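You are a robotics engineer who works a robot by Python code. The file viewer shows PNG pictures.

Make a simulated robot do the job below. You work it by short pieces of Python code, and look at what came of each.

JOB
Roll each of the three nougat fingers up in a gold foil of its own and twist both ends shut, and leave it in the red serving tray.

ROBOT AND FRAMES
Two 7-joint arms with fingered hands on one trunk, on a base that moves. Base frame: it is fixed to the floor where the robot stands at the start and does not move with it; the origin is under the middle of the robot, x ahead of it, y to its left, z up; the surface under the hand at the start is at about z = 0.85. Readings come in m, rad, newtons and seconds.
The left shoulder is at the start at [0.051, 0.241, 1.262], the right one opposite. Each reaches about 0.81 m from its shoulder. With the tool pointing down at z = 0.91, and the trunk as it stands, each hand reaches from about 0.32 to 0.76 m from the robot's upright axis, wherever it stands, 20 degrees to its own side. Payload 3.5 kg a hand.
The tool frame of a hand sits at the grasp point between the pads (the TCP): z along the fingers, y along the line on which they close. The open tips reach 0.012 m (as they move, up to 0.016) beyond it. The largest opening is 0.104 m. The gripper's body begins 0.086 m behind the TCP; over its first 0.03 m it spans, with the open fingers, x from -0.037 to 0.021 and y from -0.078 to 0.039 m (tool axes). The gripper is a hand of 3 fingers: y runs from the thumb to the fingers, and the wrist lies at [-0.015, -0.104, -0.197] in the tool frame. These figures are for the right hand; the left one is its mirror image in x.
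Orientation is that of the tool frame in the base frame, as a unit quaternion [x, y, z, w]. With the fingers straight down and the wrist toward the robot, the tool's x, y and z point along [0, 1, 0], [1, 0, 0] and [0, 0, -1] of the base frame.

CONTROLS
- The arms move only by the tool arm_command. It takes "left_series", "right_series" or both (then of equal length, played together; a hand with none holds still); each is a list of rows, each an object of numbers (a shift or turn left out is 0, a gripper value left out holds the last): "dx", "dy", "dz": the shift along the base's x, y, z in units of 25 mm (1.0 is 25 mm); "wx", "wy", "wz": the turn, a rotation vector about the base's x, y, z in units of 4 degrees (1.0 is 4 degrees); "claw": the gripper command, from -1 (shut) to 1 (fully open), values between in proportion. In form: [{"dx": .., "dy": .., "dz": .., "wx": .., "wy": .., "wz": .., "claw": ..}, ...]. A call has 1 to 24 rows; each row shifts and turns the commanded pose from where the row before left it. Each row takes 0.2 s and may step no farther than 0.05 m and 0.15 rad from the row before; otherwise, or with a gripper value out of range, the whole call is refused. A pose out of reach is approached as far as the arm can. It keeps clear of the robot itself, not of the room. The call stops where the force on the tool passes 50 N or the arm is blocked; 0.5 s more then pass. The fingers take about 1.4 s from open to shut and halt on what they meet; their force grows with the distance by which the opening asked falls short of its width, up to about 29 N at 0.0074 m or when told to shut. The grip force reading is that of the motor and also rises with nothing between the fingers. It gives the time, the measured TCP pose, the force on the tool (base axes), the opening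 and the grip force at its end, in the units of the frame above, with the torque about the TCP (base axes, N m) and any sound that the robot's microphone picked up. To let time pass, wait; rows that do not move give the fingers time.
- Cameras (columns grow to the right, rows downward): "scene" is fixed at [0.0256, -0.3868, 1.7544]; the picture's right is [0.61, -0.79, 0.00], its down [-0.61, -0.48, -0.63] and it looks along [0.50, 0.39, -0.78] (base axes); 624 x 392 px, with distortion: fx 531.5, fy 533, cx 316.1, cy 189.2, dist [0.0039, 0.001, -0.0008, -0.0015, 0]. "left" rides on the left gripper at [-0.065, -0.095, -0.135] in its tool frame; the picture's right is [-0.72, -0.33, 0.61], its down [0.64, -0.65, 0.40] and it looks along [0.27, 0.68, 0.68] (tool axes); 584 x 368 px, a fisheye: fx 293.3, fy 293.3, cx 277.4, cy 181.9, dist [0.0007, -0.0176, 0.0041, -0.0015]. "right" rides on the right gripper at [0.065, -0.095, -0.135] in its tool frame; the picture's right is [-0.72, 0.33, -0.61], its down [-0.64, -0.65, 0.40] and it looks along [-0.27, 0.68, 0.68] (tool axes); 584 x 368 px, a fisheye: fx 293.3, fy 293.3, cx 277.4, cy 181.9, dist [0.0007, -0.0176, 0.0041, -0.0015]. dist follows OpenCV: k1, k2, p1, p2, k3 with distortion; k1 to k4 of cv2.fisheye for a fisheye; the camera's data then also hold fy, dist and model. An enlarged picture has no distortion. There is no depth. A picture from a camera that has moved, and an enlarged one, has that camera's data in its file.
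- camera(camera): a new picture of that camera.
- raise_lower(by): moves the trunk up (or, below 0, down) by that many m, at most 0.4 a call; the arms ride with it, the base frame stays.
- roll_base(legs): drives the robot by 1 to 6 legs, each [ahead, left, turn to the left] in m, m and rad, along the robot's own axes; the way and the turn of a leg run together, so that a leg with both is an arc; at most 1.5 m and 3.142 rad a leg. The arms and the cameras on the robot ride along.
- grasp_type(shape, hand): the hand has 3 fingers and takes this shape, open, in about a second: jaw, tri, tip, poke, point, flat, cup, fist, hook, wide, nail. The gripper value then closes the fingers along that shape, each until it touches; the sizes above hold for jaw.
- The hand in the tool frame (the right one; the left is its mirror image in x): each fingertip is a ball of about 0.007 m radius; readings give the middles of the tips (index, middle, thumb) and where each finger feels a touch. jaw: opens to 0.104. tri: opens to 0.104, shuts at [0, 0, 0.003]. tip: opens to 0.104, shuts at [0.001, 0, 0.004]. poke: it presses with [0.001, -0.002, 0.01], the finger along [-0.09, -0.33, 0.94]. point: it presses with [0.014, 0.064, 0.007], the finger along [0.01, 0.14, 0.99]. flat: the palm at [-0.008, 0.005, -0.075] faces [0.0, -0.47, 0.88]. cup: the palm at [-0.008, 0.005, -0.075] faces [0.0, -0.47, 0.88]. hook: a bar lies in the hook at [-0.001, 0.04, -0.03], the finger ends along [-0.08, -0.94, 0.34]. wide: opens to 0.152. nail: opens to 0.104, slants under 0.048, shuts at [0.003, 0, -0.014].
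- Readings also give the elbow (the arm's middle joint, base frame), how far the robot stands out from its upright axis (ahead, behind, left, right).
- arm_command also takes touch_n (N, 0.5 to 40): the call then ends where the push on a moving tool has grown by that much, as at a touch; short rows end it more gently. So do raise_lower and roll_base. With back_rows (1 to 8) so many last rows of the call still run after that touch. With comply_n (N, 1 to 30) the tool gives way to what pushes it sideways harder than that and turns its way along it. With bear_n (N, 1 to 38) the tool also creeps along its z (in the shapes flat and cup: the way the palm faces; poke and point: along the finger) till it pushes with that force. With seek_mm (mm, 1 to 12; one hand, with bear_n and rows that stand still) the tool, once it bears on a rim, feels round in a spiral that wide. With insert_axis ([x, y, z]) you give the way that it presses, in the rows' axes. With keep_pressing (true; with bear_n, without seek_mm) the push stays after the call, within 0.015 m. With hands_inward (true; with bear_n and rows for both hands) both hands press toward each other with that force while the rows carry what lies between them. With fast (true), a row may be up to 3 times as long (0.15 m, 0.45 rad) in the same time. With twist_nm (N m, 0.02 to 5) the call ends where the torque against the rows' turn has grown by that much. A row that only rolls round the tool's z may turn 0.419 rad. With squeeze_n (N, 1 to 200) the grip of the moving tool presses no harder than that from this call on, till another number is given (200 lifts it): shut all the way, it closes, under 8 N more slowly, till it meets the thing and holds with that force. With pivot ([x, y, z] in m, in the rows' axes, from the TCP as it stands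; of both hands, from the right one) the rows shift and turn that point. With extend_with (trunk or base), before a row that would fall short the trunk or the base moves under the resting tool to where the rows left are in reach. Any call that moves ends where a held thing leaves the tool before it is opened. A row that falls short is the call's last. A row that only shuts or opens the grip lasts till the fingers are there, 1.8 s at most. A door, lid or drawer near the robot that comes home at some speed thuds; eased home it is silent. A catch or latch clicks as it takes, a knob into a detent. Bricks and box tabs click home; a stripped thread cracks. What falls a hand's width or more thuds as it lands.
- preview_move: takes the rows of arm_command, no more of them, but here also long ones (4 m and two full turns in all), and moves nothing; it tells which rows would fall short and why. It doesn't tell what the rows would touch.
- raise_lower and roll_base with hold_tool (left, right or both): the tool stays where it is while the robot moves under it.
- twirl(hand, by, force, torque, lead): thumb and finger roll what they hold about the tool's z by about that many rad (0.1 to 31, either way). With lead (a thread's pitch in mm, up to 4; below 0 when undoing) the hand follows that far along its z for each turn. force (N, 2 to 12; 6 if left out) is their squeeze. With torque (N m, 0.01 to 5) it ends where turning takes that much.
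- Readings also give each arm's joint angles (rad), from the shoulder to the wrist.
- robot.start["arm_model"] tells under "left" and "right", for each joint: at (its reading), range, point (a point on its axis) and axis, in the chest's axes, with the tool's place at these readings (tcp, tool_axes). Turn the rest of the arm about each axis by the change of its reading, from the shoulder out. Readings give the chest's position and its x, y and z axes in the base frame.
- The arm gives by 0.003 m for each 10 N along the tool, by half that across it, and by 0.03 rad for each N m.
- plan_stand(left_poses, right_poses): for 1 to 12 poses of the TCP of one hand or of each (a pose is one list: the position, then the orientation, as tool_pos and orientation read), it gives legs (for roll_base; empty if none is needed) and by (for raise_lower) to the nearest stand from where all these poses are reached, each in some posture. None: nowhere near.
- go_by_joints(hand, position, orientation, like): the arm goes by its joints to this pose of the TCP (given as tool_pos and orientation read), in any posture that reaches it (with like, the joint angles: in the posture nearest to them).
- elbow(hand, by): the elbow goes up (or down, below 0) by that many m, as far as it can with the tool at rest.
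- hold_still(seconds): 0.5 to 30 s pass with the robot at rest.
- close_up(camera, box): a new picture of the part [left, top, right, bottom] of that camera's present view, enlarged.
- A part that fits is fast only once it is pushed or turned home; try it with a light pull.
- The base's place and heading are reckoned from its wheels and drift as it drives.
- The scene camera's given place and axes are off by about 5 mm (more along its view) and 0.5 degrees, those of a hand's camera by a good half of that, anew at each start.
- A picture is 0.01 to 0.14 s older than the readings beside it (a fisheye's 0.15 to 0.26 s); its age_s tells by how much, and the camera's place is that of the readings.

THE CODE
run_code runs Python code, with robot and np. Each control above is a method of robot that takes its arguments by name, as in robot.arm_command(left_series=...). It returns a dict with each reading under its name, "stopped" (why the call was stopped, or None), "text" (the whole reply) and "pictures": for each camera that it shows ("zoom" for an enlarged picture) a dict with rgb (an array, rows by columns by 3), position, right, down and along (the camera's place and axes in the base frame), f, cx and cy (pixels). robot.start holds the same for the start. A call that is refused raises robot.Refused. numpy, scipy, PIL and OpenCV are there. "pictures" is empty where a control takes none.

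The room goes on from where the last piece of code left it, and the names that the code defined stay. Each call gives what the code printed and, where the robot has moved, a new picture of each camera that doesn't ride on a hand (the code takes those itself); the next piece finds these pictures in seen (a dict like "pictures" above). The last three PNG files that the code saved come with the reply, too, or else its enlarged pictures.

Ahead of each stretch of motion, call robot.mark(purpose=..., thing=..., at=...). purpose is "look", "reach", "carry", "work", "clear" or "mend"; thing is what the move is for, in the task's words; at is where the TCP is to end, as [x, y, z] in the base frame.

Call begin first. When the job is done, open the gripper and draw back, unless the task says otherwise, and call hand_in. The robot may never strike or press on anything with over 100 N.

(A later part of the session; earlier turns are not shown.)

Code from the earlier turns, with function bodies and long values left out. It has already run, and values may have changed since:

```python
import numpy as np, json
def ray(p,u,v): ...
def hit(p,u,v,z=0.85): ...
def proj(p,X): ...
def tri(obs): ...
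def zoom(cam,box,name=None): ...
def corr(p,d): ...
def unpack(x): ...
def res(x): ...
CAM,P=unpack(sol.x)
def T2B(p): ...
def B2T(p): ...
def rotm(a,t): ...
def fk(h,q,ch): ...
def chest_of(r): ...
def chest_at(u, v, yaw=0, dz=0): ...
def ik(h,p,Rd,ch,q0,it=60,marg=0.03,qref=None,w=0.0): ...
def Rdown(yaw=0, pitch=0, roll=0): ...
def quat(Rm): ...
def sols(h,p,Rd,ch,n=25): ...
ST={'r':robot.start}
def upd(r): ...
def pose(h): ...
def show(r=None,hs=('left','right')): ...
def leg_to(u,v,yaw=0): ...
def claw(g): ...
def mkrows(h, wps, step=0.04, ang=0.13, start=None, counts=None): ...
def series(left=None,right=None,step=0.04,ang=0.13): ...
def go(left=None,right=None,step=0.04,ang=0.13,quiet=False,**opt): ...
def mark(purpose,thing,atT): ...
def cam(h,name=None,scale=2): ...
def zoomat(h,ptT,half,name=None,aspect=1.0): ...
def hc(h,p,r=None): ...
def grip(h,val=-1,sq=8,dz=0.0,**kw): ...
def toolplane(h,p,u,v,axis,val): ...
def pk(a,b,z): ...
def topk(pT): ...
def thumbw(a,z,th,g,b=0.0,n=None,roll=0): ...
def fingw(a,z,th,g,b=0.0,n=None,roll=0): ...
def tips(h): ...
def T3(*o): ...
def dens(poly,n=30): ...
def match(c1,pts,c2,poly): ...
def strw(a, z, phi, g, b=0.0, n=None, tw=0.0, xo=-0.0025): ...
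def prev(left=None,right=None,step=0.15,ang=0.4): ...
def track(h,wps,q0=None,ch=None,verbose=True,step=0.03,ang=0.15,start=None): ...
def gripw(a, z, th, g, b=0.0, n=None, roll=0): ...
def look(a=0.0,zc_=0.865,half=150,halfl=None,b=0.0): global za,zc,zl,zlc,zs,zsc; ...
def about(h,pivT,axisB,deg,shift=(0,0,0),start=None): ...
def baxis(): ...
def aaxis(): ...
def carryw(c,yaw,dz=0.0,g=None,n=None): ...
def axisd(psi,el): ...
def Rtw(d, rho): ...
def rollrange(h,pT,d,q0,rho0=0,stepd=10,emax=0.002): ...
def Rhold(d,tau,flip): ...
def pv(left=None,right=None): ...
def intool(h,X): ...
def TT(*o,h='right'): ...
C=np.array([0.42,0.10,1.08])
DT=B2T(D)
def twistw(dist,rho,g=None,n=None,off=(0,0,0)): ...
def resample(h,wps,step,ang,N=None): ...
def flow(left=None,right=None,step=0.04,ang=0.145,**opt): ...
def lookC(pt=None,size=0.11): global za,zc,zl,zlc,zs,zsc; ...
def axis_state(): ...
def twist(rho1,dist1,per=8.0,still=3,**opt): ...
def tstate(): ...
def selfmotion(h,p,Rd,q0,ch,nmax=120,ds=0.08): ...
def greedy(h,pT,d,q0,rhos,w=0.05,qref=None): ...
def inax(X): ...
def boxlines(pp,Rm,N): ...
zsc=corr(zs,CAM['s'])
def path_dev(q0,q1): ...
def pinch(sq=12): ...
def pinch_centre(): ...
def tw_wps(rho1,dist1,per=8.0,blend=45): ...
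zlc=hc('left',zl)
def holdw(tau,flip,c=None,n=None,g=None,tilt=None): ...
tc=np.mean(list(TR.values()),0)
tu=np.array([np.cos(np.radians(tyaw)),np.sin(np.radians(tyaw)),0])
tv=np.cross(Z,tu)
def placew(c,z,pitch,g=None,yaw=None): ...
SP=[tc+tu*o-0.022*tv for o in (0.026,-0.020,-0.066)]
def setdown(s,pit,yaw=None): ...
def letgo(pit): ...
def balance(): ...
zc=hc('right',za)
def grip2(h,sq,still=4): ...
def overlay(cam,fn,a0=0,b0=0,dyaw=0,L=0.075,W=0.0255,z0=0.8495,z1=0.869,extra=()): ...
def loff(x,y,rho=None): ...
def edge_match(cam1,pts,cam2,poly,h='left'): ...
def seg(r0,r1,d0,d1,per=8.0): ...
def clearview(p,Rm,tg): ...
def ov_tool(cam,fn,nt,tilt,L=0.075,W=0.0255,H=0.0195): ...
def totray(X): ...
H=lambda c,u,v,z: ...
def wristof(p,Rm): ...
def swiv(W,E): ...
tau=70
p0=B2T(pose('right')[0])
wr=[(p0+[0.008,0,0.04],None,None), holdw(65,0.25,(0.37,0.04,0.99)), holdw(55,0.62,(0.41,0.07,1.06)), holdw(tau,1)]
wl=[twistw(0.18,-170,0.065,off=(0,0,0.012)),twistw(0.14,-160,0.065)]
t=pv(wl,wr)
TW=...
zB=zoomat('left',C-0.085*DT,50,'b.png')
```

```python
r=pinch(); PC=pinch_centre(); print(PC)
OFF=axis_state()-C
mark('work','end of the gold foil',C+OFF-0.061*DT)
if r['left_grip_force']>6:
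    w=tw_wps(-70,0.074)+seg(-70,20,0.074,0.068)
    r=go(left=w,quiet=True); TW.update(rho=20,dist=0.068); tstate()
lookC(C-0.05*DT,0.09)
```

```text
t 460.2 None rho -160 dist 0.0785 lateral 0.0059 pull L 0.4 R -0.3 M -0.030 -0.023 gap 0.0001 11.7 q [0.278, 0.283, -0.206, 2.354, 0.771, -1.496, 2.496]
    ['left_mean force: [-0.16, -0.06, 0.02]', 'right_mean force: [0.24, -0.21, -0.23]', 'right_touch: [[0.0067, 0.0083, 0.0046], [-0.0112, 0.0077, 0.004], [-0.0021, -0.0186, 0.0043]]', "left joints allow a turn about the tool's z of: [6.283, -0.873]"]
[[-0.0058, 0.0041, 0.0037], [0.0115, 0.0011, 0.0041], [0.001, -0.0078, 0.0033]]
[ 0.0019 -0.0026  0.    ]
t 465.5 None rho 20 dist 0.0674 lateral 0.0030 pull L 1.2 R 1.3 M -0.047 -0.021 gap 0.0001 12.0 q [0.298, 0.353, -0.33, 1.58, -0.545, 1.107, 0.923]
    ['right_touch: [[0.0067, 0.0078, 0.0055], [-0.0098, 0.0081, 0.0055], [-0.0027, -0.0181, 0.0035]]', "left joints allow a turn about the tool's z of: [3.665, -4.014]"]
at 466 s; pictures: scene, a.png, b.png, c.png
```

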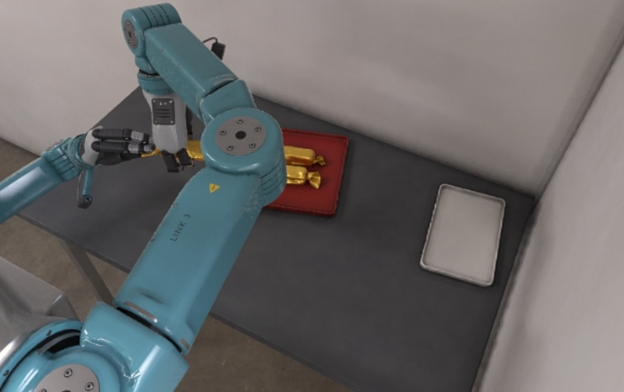

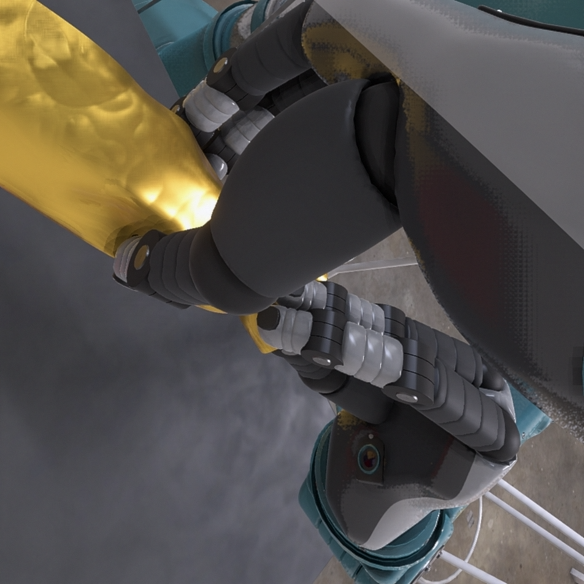

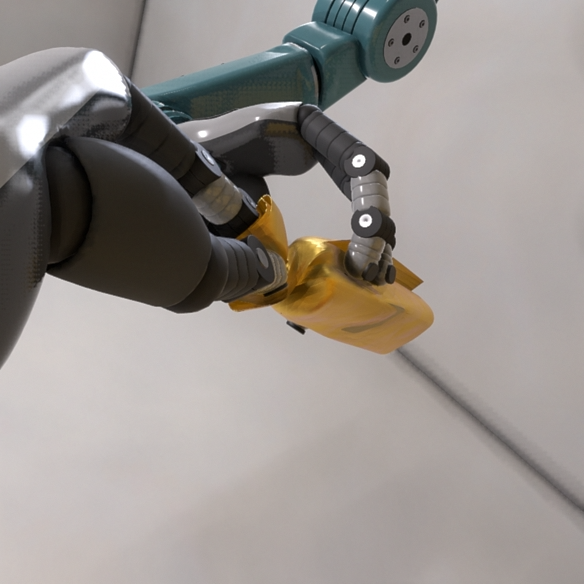

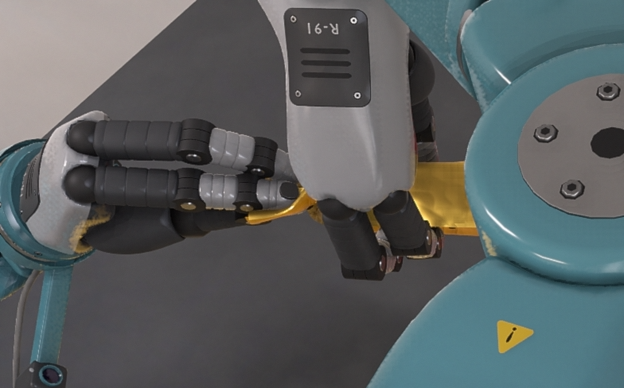

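```python
OFF=axis_state()-C
w=tw_wps(110,0.0635)+seg(110,200,0.0635,0.0612)+seg(200,260,0.0612,0.061)+[(None,None,None,3)]
r=go(left=w,quiet=True); TW.update(rho=260,dist=0.061); tstate()
lookC(C-0.05*DT,0.08)
```

```text
t 473.0 None rho 260 dist 0.0612 lateral 0.0024 pull L 0.1 R 0.3 M -0.003 0.011 gap 0.0001 11.5 q [-0.035, 0.206, -0.314, 2.299, -2.854, 0.644, -1.513]
    ['left_mean force: [0.99, 0.08, 0.2]', 'right_mean force: [-0.92, -0.11, -0.59]', 'right_touch: [[0.0062, 0.0087, 0.0052], [-0.0103, 0.0079, 0.0043], [-0.0027, -0.0181, 0.0035]]', "left joints allow a turn about the tool's z of: [2.269, -3.665]"]
at 473 s; pictures: scene, a.png, b.png, c.png
```

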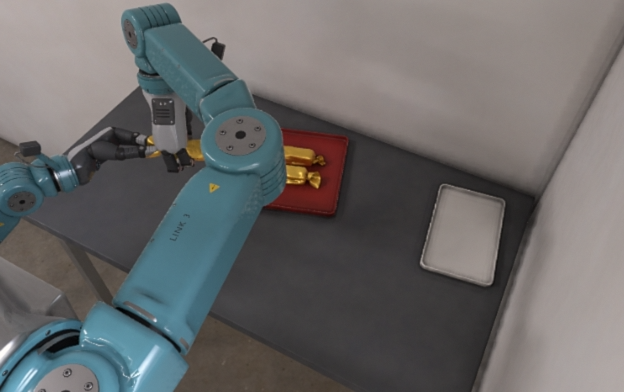

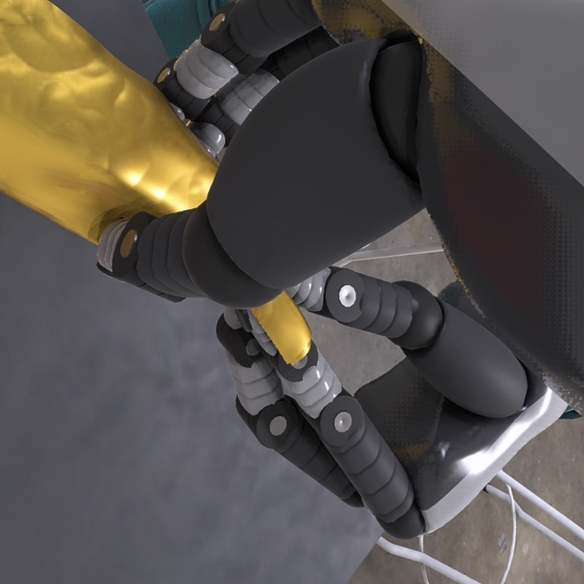

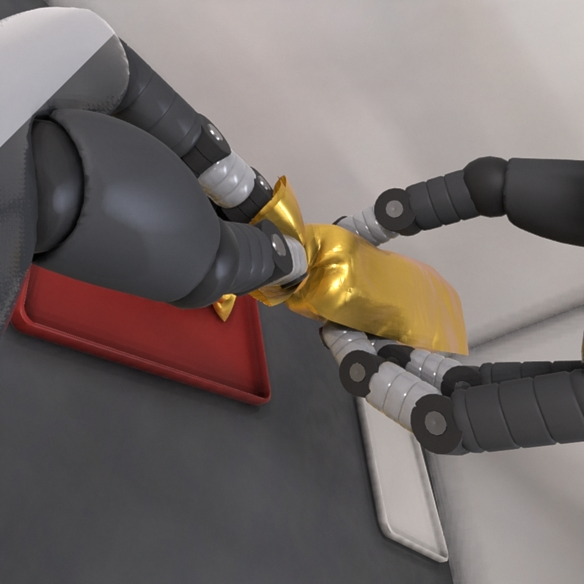

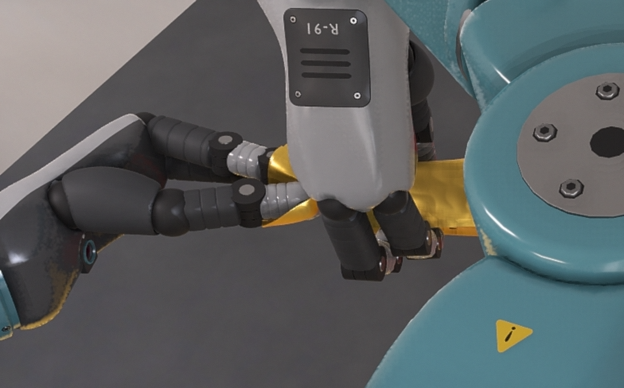

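```python
mark('clear','end of the gold foil',C-0.14*DT)
pl=B2T(pose('left')[0])
r=go(left=[(pl-0.002*DT,None,0.02,3),(pl-0.012*DT,None,0.036,2),(pl-0.05*DT,None,0.04,2),twistw(0.14,245,0.055,3)],quiet=True); PC=np.zeros(3); TW.update(rho=245,dist=0.14); tstate()
zB=zoomat('left',C-0.05*DT,55,'d.png')
wr=[holdw(62,0.66),holdw(53,0.33),holdw(45,0)]
t=pv([twistw(0.145,225,0.065)],wr); print(t)
if 'every row' in t and not r['stopped']:
    mark('carry','nougat finger in its foil',wr[-1][0])
    r=flow(left=[twistw(0.145,225,0.065)],right=wr); TW.update(rho=225,dist=0.145); OFF=axis_state()-C; print(OFF)
lookC(C-0.04*DT,0.11)
```

```text
t 476.5 None rho 245 dist 0.1401 lateral 0.0035 pull L 0.5 R 0.7 M 0.015 -0.021 gap 0.0537 0.1 q [-0.182, 0.279, -0.03, 2.475, -2.512, 0.887, -1.48]
    ['right_touch: [[0.0078, 0.0094, 0.0045], [-0.0103, 0.0076, 0.0035], [-0.0028, -0.018, 0.0034]]', "left joints allow a turn about the tool's z of: [2.618, -4.189]"]
every row is in reach
t 482.1 stopped None
  left T [0.3606 0.2302 1.0812] y [ 0.64  0.3  -0.71] z [ 0.42 -0.91 -0.  ] F [ 0.  -0.3 -0.5] gap 0.0629 grip 0.0 elb [-0.012  0.425  0.974] q [-0.047, 0.283, 0.03, 2.499, -2.409, 1.243, -1.171]
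  right T [0.4193 0.0988 1.0863] y [0.64 0.3  0.71] z [ 0.64  0.29 -0.71] F [-0.2 -0.3  0.5] gap 0.0179 grip 8.2 elb [ 0.145 -0.237  1.02 ] q [0.586, 0.401, -0.929, 2.285, -0.248, -1.087, 0.806]
   ['right_touch: [[0.0071, 0.0095, 0.0049], [-0.0102, 0.0078, 0.0044], [-0.0016, -0.0177, 0.0043]]', "left joints allow a turn about the tool's z of: [2.967, -3.84]", "right joints allow a turn about the tool's z of: [0.873, -5.76]"]
[-0.0008 -0.0013 -0.0016]
at 482 s; pictures: scene, a.png, b.png, c.png
```

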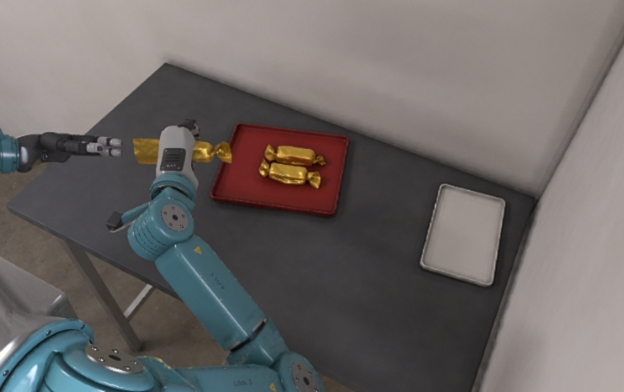

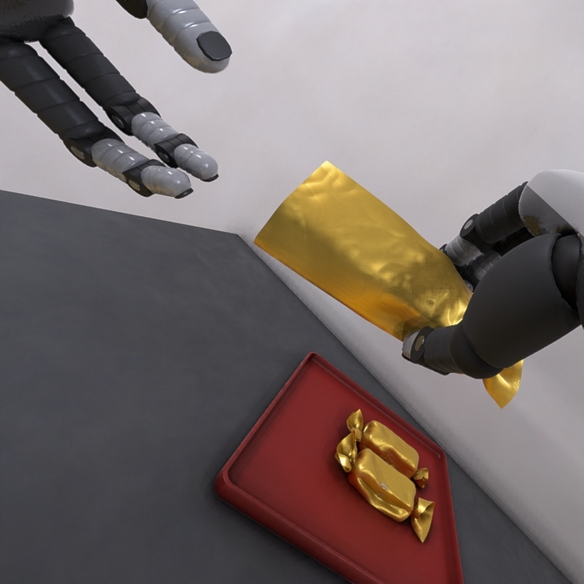

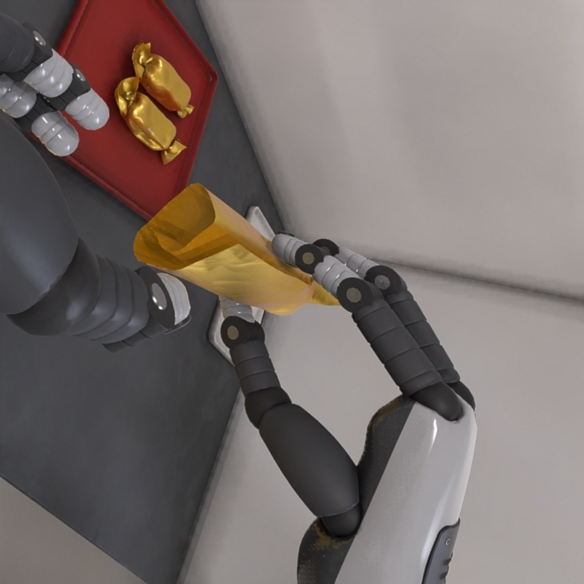

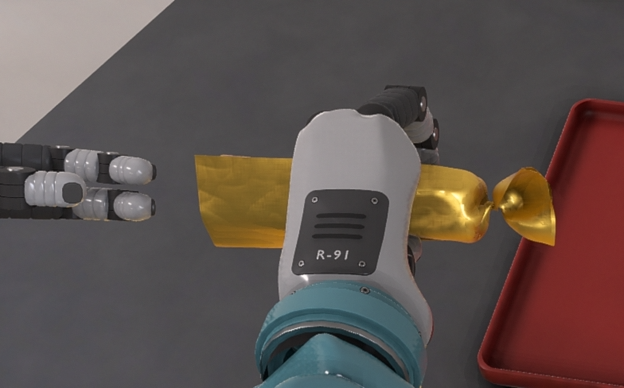

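```python
print('near fold',TT((zc,253,242),(zlc,134,252),(zsc,214,247),h='left'))
print('flap corner',TT((zc,326,160),(zlc,235,243),(zsc,194,154),h='left'))
print('outline',[toolplane('left',zlc,u,v,2,0.051).round(4).tolist() for u,v in ((193,184),(215,215),(160,210),(165,270),(200,258))])
print('axis',intool('left',T2B(axis_state())),ST['r']['left_fingertips'])
print('neck1',[toolplane('right',zsc,492,205,2,z_).round(4) for z_ in (0.0,0.006)])
zB=zoomat('left',C-0.085*DT,50,'b.png'); cB=hc('left',zB)
```

```text
near fold (array([0.0269, 0.0054, 0.0552]), [0.0012, 0.0006, 0.0014])
flap corner (array([-0.0164, -0.0179,  0.0531]), [0.0003, 0.0005, 0.0007])
outline [[-0.0145, 0.0123, 0.051], [-0.0155, -0.0049, 0.051], [0.0045, 0.012, 0.051], [0.015, -0.0113, 0.051], [-0.0009, -0.0158, 0.051]]
axis [ 0.0034 -0.0002  0.1439] [[-0.0068, 0.0381, 0.0045], [0.0115, 0.0395, 0.0039], [-0.0006, -0.04, 0.0032]]
neck1 [array([-0.0453, -0.0049,  0.    ]), array([-0.044 , -0.0051,  0.006 ])]
at 482 s; pictures: b.png
```

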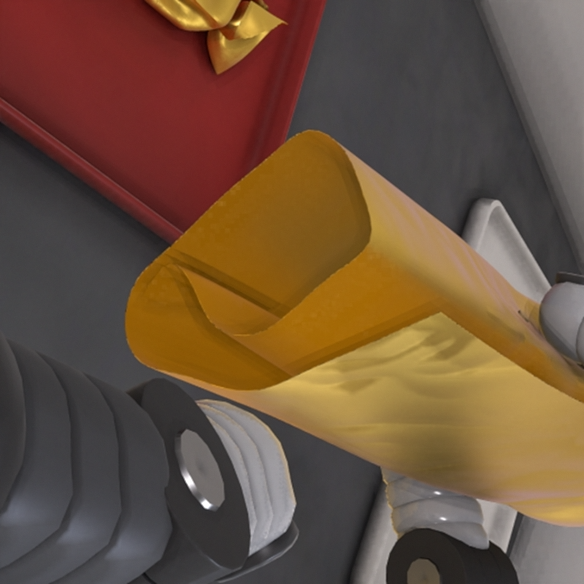

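```python
mark('reach','end of the gold foil',C+OFF-0.075*DT)
r=go(left=[twistw(0.105,225,0.06,2,loff(0.001,-0.003)),twistw(0.0765,225,0.055,2,loff(0.001,-0.003)),twistw(0.076,225,0.018,4,loff(0.001,0.0))],touch_n=4,quiet=True); tstate()
lookC(C-0.055*DT,0.08)
```

```text
t 487.9 None rho 225 dist 0.0774 lateral 0.0005 pull L 0.4 R 0.3 M 0.042 0.000 gap 0.0178 7.8 q [0.086, 0.22, -0.239, 2.41, -2.66, 1.21, -1.044]
    ['right_touch: [[0.007, 0.0091, 0.0047], [-0.0101, 0.0085, 0.0041], [-0.0019, -0.0182, 0.0034]]', "left joints allow a turn about the tool's z of: [2.793, -2.967]"]
at 489 s; pictures: scene, a.png, b.png, c.png
```

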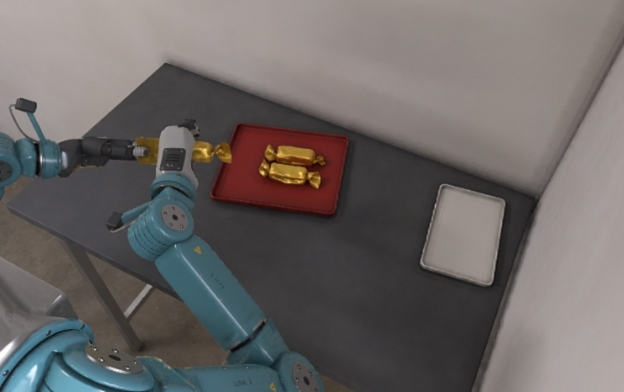

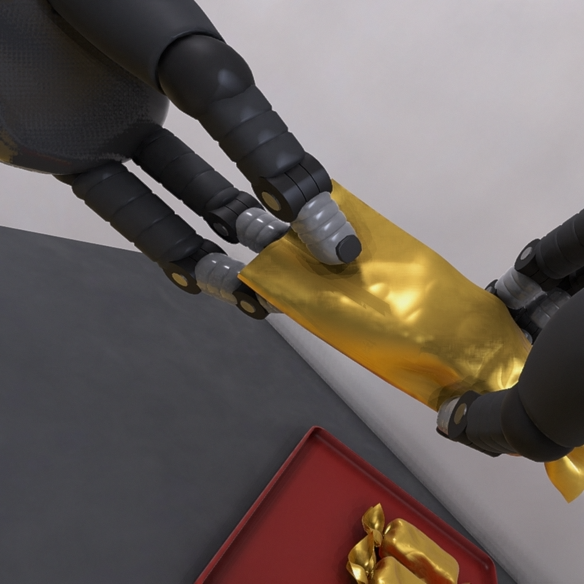

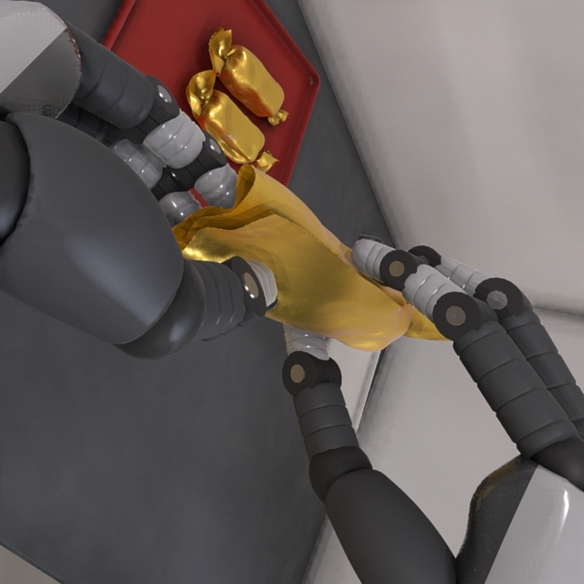

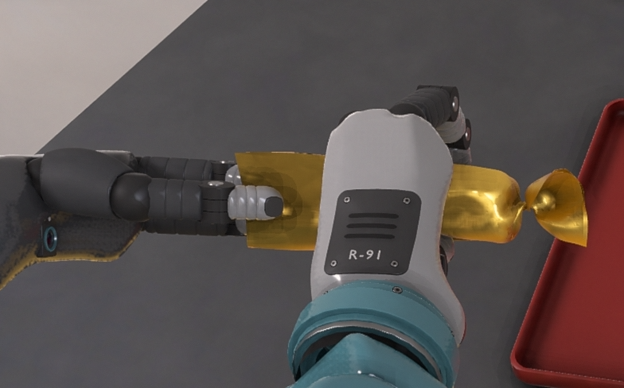

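```python
r=pinch(); PC=pinch_centre(); print(PC)
OFF=axis_state()-C
mark('work','end of the gold foil',C+OFF-0.060*DT)
if r['left_grip_force']>6:
    w=tw_wps(135,0.073)+seg(135,45,0.073,0.067)
    r=go(left=w,quiet=True); TW.update(rho=45,dist=0.067); tstate()
lookC(C-0.05*DT,0.08)
```

```text
t 491.2 None rho 225 dist 0.0772 lateral 0.0003 pull L 0.5 R 0.1 M -0.067 -0.001 gap 0.0002 11.8 q [0.086, 0.22, -0.239, 2.41, -2.66, 1.21, -1.044]
    ['left_mean force: [0.07, -0.11, -0.1]', 'right_mean force: [-0.25, -0.06, -0.25]', 'right_touch: [[0.0066, 0.0092, 0.0053], [-0.0099, 0.0071, 0.0047], [-0.0019, -0.0178, 0.0039]]', "left joints allow a turn about the tool's z of: [2.793, -2.967]"]
[[-0.0063, 0.0031, 0.0037], [0.0117, 0.0001, 0.0041], [0.0009, -0.0093, 0.0041]]
[ 0.0018 -0.0038  0.    ]
t 496.6 None rho 45 dist 0.0653 lateral 0.0042 pull L 0.1 R 1.0 M 0.061 -0.001 gap 0.0002 12.5 q [0.363, 0.202, -0.133, 1.522, -0.906, 1.426, 0.833]
    ['right_touch: [[0.0075, 0.0078, 0.0036], [-0.0102, 0.0082, 0.0036], [-0.0018, -0.0178, 0.0036]]', "left joints allow a turn about the tool's z of: [3.316, -4.538]"]
at 497 s; pictures: scene, a.png, b.png, c.png
```

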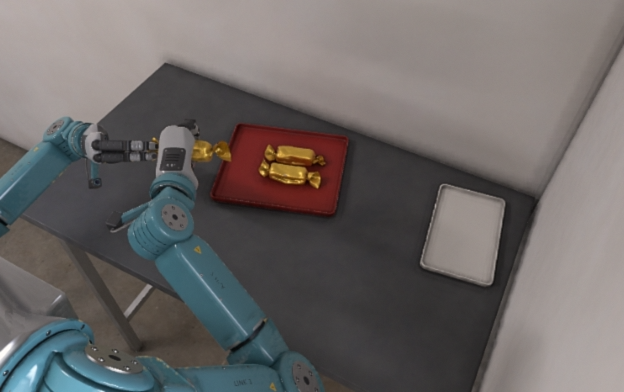

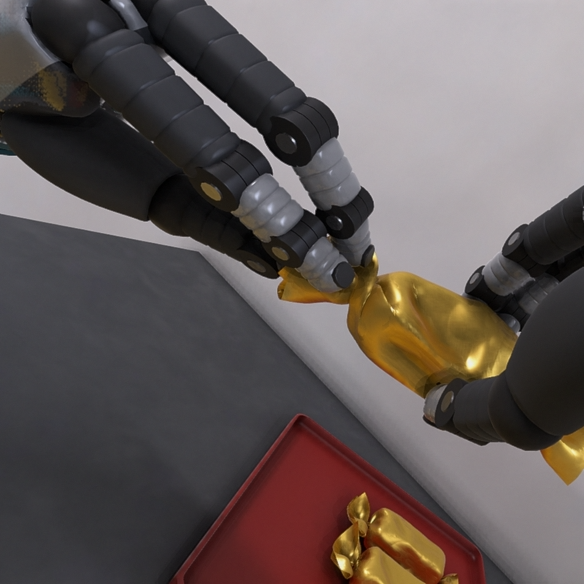

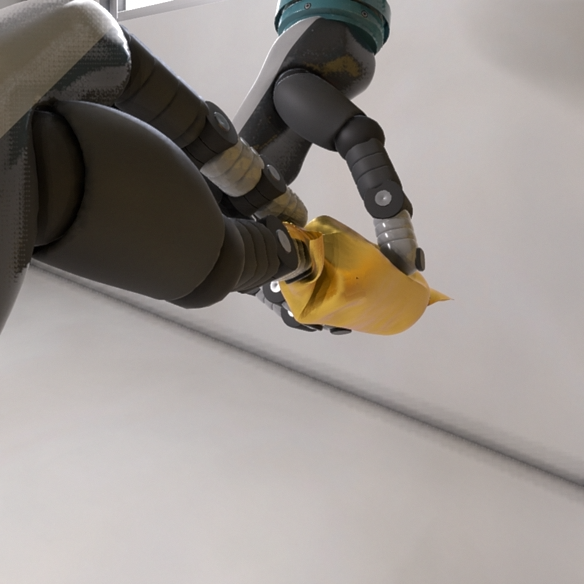

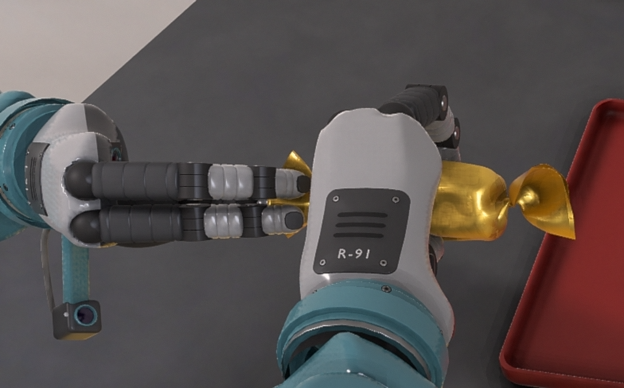

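```python
OFF=axis_state()-C
w=tw_wps(-45,0.0625)+seg(-45,-135,0.0625,0.0605)+seg(-135,-200,0.0605,0.060)+[(None,None,None,3)]
r=go(left=w,quiet=True); TW.update(rho=-200,dist=0.060); tstate()
lookC(C-0.045*DT,0.07)
```

```text
t 504.6 None rho -200 dist 0.0610 lateral 0.0056 pull L -0.3 R 0.6 M 0.026 -0.055 gap 0.0002 11.7 q [0.438, 0.281, -0.188, 2.08, 1.211, -1.616, 2.934]
    ['left_mean force: [-0.19, 0.15, 0.36]', 'right_mean force: [-0.02, 0.31, -0.42]', 'right_touch: [[0.0066, 0.0078, 0.0034], [-0.0112, 0.008, 0.0041], [-0.0018, -0.0182, 0.0041]]', "left joints allow a turn about the tool's z of: [6.283, -0.349]"]
at 505 s; pictures: scene, a.png, b.png, c.png
```

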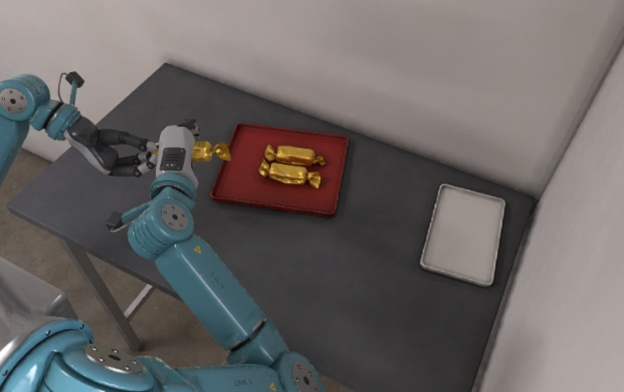

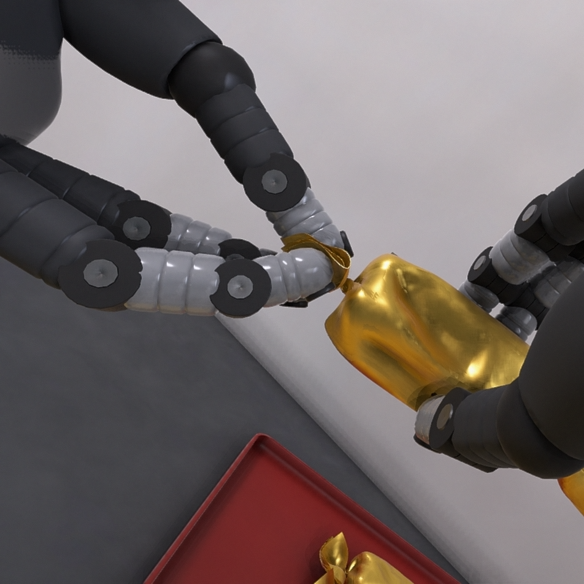

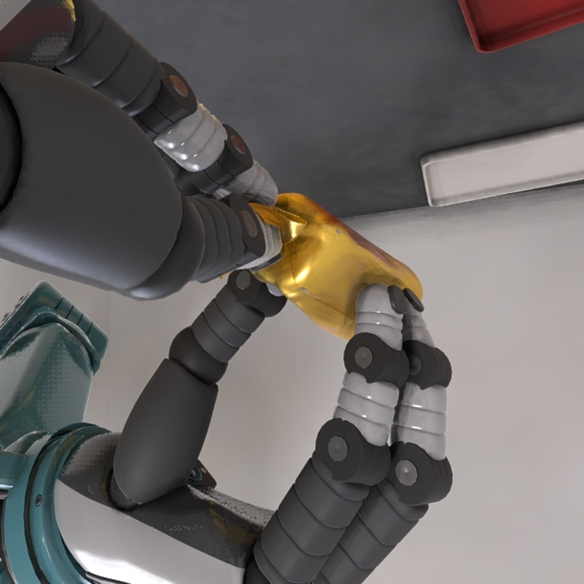

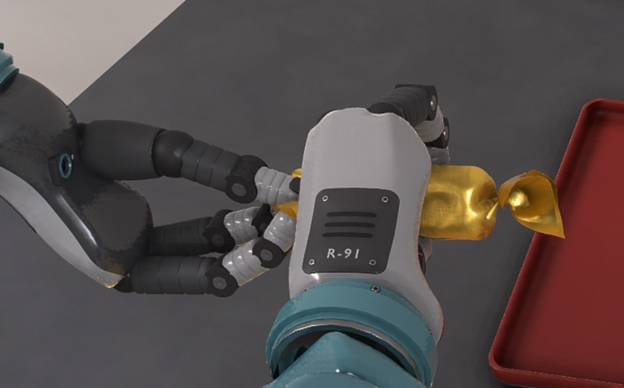

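```python
mark('clear','end of the gold foil',C-0.24*DT)
pl=B2T(pose('left')[0])
r=go(left=[(pl-0.002*DT,None,0.02,3),(pl-0.012*DT,None,0.036,2),(pl-0.05*DT,None,0.045,2),twistw(0.15,-195,0.065,2,(0,0,0.008)),twistw(0.24,-190,0.09,3,(0,0,0.02))],quiet=True); PC=np.zeros(3); TW.update(rho=-190,dist=0.24); tstate()
lookC(C,0.09)
zt=zoom('scene',[200,110,370,225],'b.png'); ct=corr(zt,CAM['s'])
```

```text
t 508.6 None rho -190 dist 0.2404 lateral 0.0221 pull L 0.1 R 0.2 M 0.016 0.023 gap 0.0892 0.0 q [0.101, 0.632, 0.361, 2.281, 1.63, -1.686, 2.693]
    ['right_touch: [[0.0068, 0.0083, 0.003], [-0.0097, 0.0085, 0.0038], [-0.0012, -0.0186, 0.0037]]', "left joints allow a turn about the tool's z of: [0.698, -1.396]"]
at 509 s; pictures: scene, a.png, c.png, b.png
```

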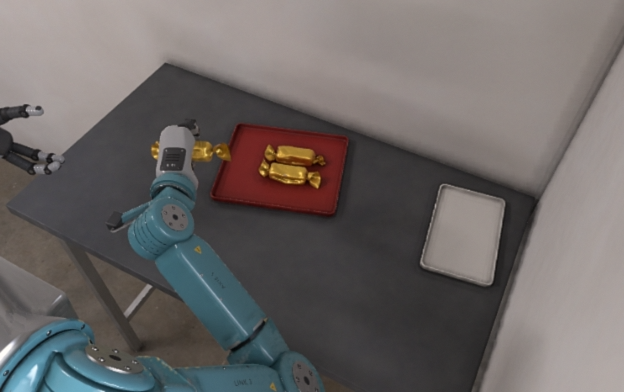

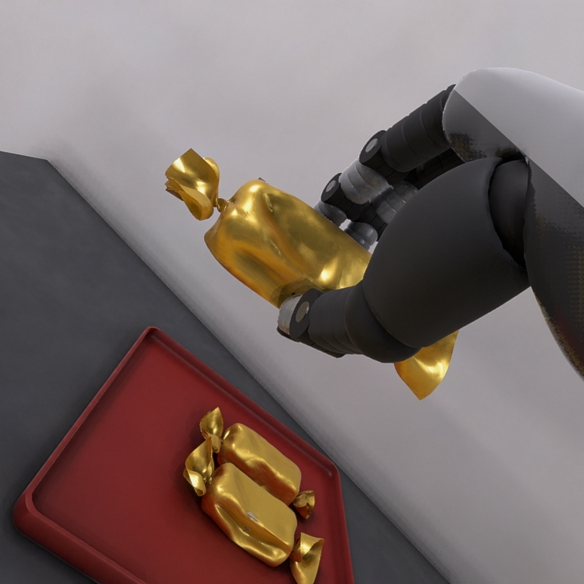

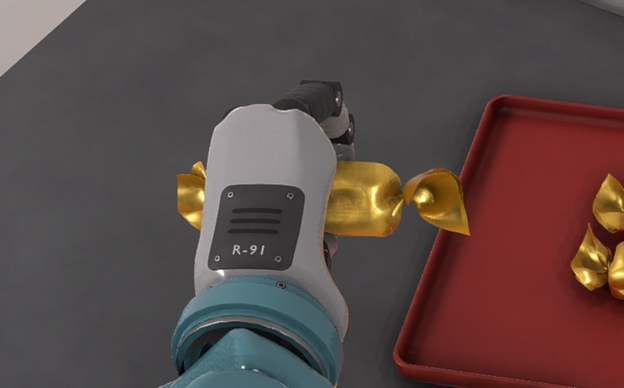

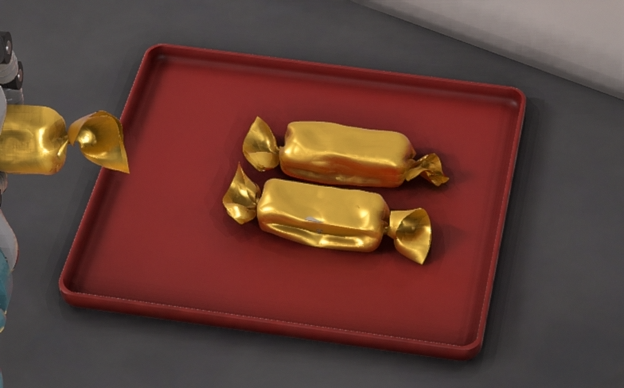

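```python
print('sweet2 near',[totray(hit(ct,u,v,0.857)).tolist() for u,v in ((265,232),(315,246),(370,251),(422,264),(240,224))])
print('rim',[totray(hit(ct,u,v,0.868)).tolist() for u,v in ((120,297),(270,319),(420,341))])
print('neck2',[toolplane('right',zc,221,204,1,y).round(4) for y in (-0.003,-0.006,-0.009)])
print('tip1',TT((zc,421,400),(zsc,469,235)),'neck1',toolplane('right',zsc,404,199,2,0.004).round(4))
ov_tool(zc,'a.png',(0.0,-0.0055,0.0055),0)
s3=tc+tu*(-0.076)+0.0*tv
print(pv(None,[placew((0.50,0.05),1.0,30),placew(s3,0.89,3),placew(s3,0.864,3)]))
```

```text
sweet2 near [[-0.0363, 0.0191, 0.857], [-0.0422, -0.0155, 0.857], [-0.04, -0.0513, 0.857], [-0.0447, -0.0862, 0.857], [-0.0326, 0.0367, 0.857]]
rim [[-0.113, 0.0934, 0.868], [-0.1133, -0.0027, 0.868], [-0.1136, -0.097, 0.868]]
neck2 [array([ 0.0435, -0.003 ,  0.0129]), array([ 0.0442, -0.006 ,  0.0081]), array([ 0.0448, -0.009 ,  0.0034])]
tip1 (array([-0.0718, -0.0202,  0.0097]), [0.001, 0.001]) neck1 [-0.0425 -0.0047  0.004 ]
every row is in reach
at 509 s; pictures: scene, a.png
```

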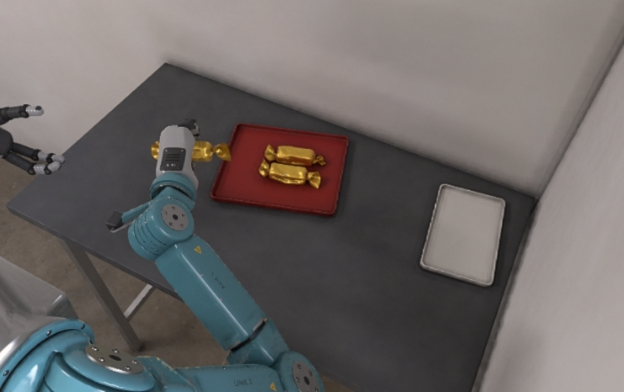

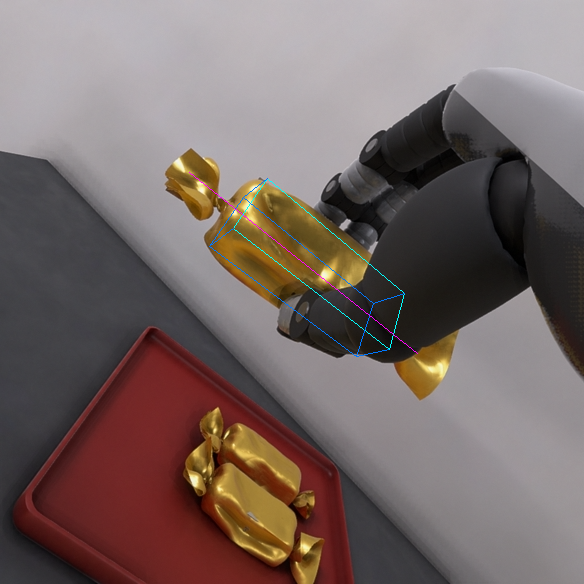

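```python
NT=np.array([0.0,-0.0055,0.0055]); TILT=0
SP[2]=tc+tu*(-0.073)+0.03*tv
w=[placew((0.49,0.07),1.0,28),placew(SP[2],0.892,3)]
t=pv(None,w+[placew(SP[2],0.864,3)]); print(t)
z=None
if 'every row' in t:
    mark('carry','wrapped nougat finger',placew(SP[2],0.865,3)[0])
    r=flow(right=w,quiet=True)
    if not r['stopped']: z=setdown(SP[2],3)
zt=zoom('scene',[200,110,370,225],'c.png'); zA=zoomat('right',axis_state(),120,'a.png'); zB=zoomat('left',axis_state(),60,'b.png')
```

```text
every row is in reach
t 512.8 stopped stopped in row 4 (right hand): the force on the tool changed by as much as was asked; the commanded pose now lies on the row's line, as far along as the tool got
  right T [0.5517 0.05   0.8733] y [0.95 0.3  0.05] z [ 0.05  0.01 -1.  ] F [0.6 0.4 0. ] gap 0.0177 grip 7.7 elb [ 0.228 -0.167  1.067] q [0.892, 0.168, -0.908, 1.183, 0.386, -1.012, 0.494]
   ['right_touch: [[0.0073, 0.0084, 0.0044], [-0.0102, 0.0081, 0.0042], [-0.002, -0.0182, 0.0035]]', "right joints allow a turn about the tool's z of: [1.222, -1.047]", "stopped in row 4 (right hand): the force on the tool changed by as much as was asked; the commanded pose now lies on the row's line, as far along as the tool got"]
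nougat centre [0.5467 0.0484 0.8675]
at 513 s; pictures: scene, c.png, a.png, b.png
```

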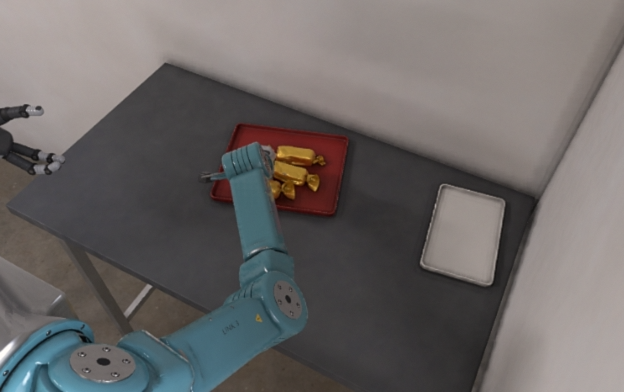

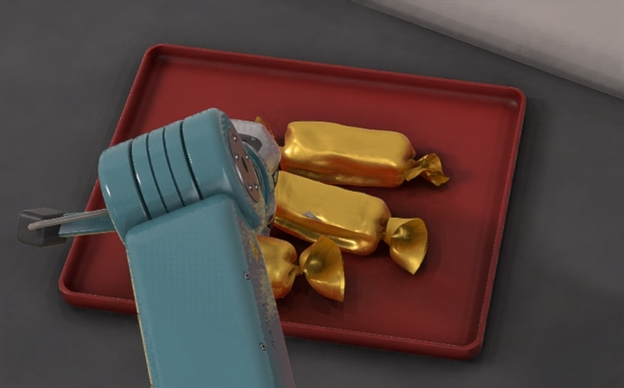

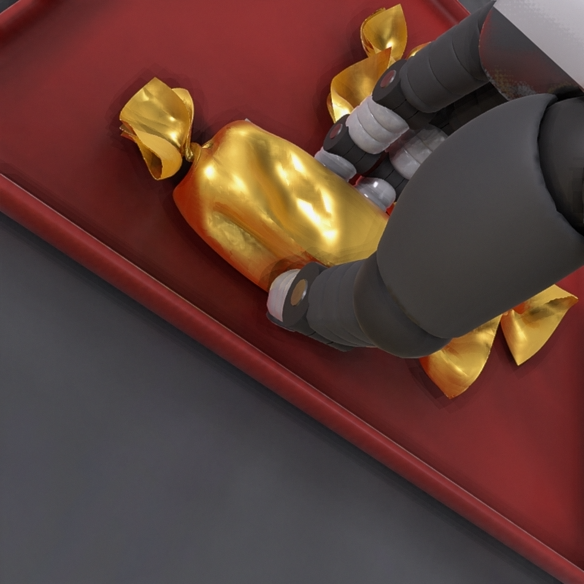

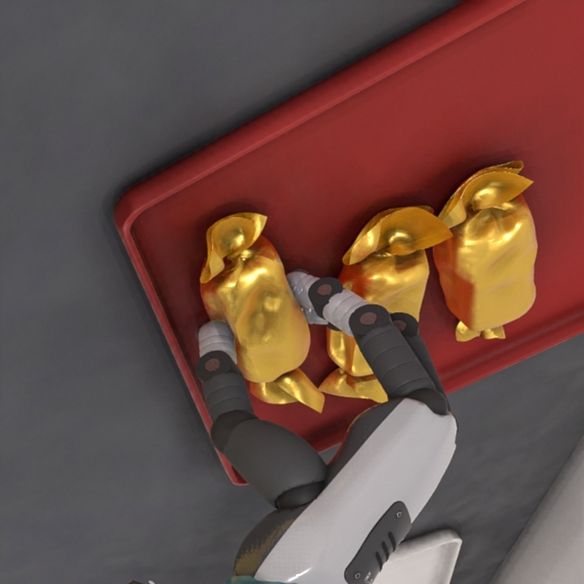

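```python
p0=B2T(pose('right')[0]); pe=np.array([0.44,-0.06,1.02])
w=[(p0+[0,0,-0.0015],None,None,1),(p0+[0,0,-0.0015]-0.001*tu,None,0.036,4),(p0-0.003*tu+[0,0,0.045],None,0.038,3)]
mark('clear','wrapped nougat finger',p0+[0,0,0.045])
r=go(right=w)
zA=zoomat('right',(SP[1][0],SP[1][1],0.865),120,'a.png'); zB=zoomat('left',(SP[1][0],SP[1][1],0.865),55,'b.png')
```

```text
t 515.3 stopped None
  right T [0.5496 0.0501 0.92  ] y [0.95 0.3  0.05] z [ 0.05  0.01 -1.  ] F [0.2 0.3 0.1] gap 0.0383 grip 0.0 elb [ 0.232 -0.175  1.077] q [0.929, 0.195, -0.878, 1.314, 0.412, -1.15, 0.503]
   ["right joints allow a turn about the tool's z of: [1.396, -1.222]"]
at 515 s; pictures: scene, a.png, b.png
```

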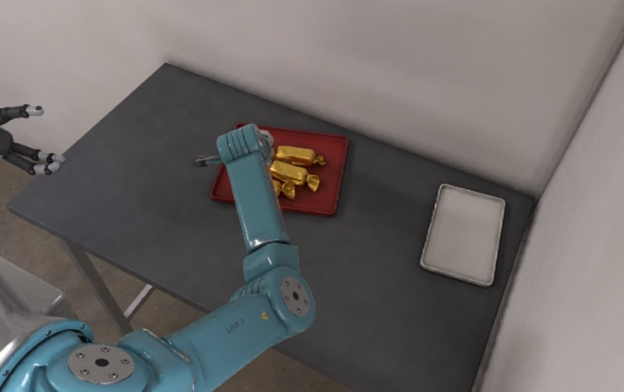

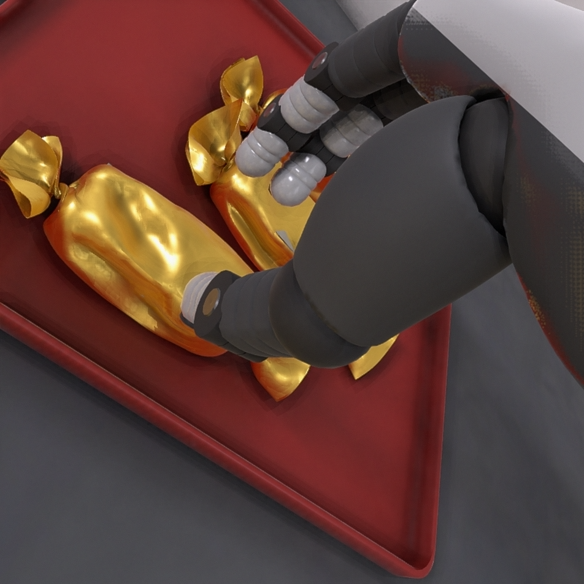

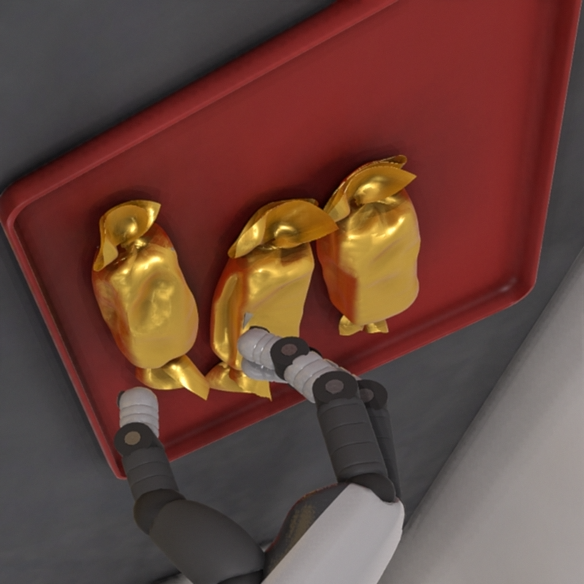

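```python
pe=np.array([0.39,0.02,1.03]); w=[(np.array([0.50,0.04,0.98]),None,0.07),(pe,Rdown(10,15,0),0.104)]
t=pv(None,w); print(t)
if 'every row' in t:
    mark('clear','wrapped nougat fingers in the red serving tray',pe)
    r=flow(right=w); print(r['stands out'])
zt=zoom('scene',[225,135,340,212],'c.png'); zA=zoomat('right',(SP[1][0],SP[1][1]+0.01,0.865),75,'a.png'); zB=zoomat('left',(SP[1][0],SP[1][1]+0.01,0.865),50,'b.png')
```

```text
every row is in reach
t 517.0 stopped None
  right T [0.3906 0.0188 1.0286] y [0.95 0.17 0.26] z [ 0.26  0.05 -0.96] F [ 0.1 -0.5  0.4] gap 0.0977 grip 0.0 elb [ 0.176 -0.252  1.045] q [0.705, 0.452, -0.876, 2.328, 0.14, -1.682, 0.874]
   ["right joints allow a turn about the tool's z of: [0.698, -4.363]"]
[0.518, 0.24, 0.496, 0.424]
at 517 s; pictures: scene, c.png, a.png, b.png
```

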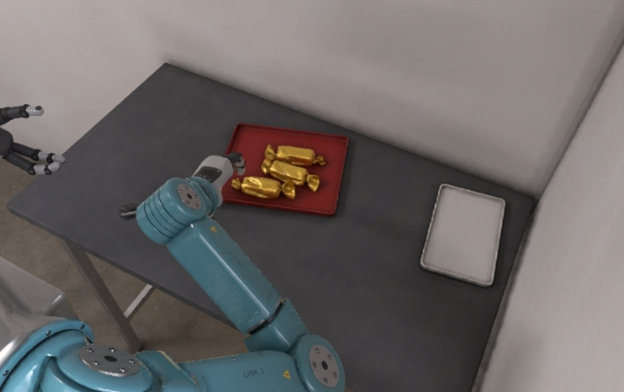

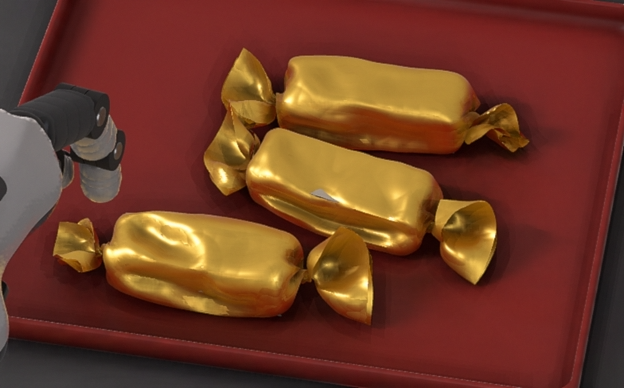

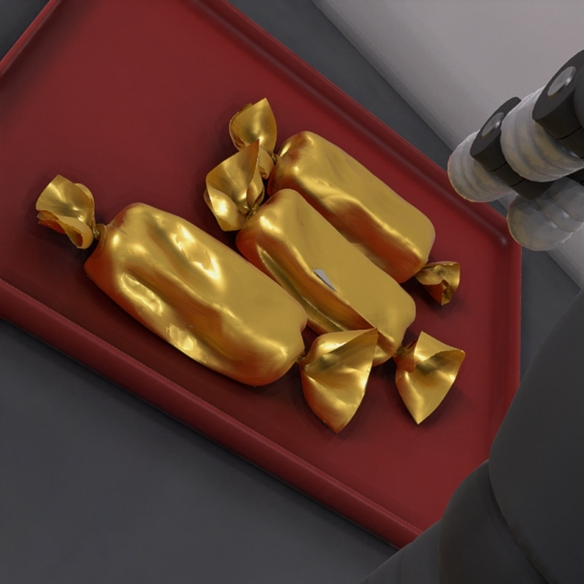

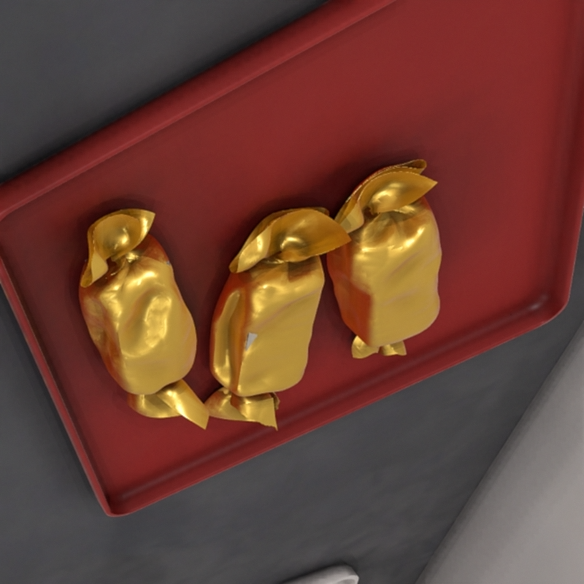

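Request:
hand_in()

```text
Handed in.
```

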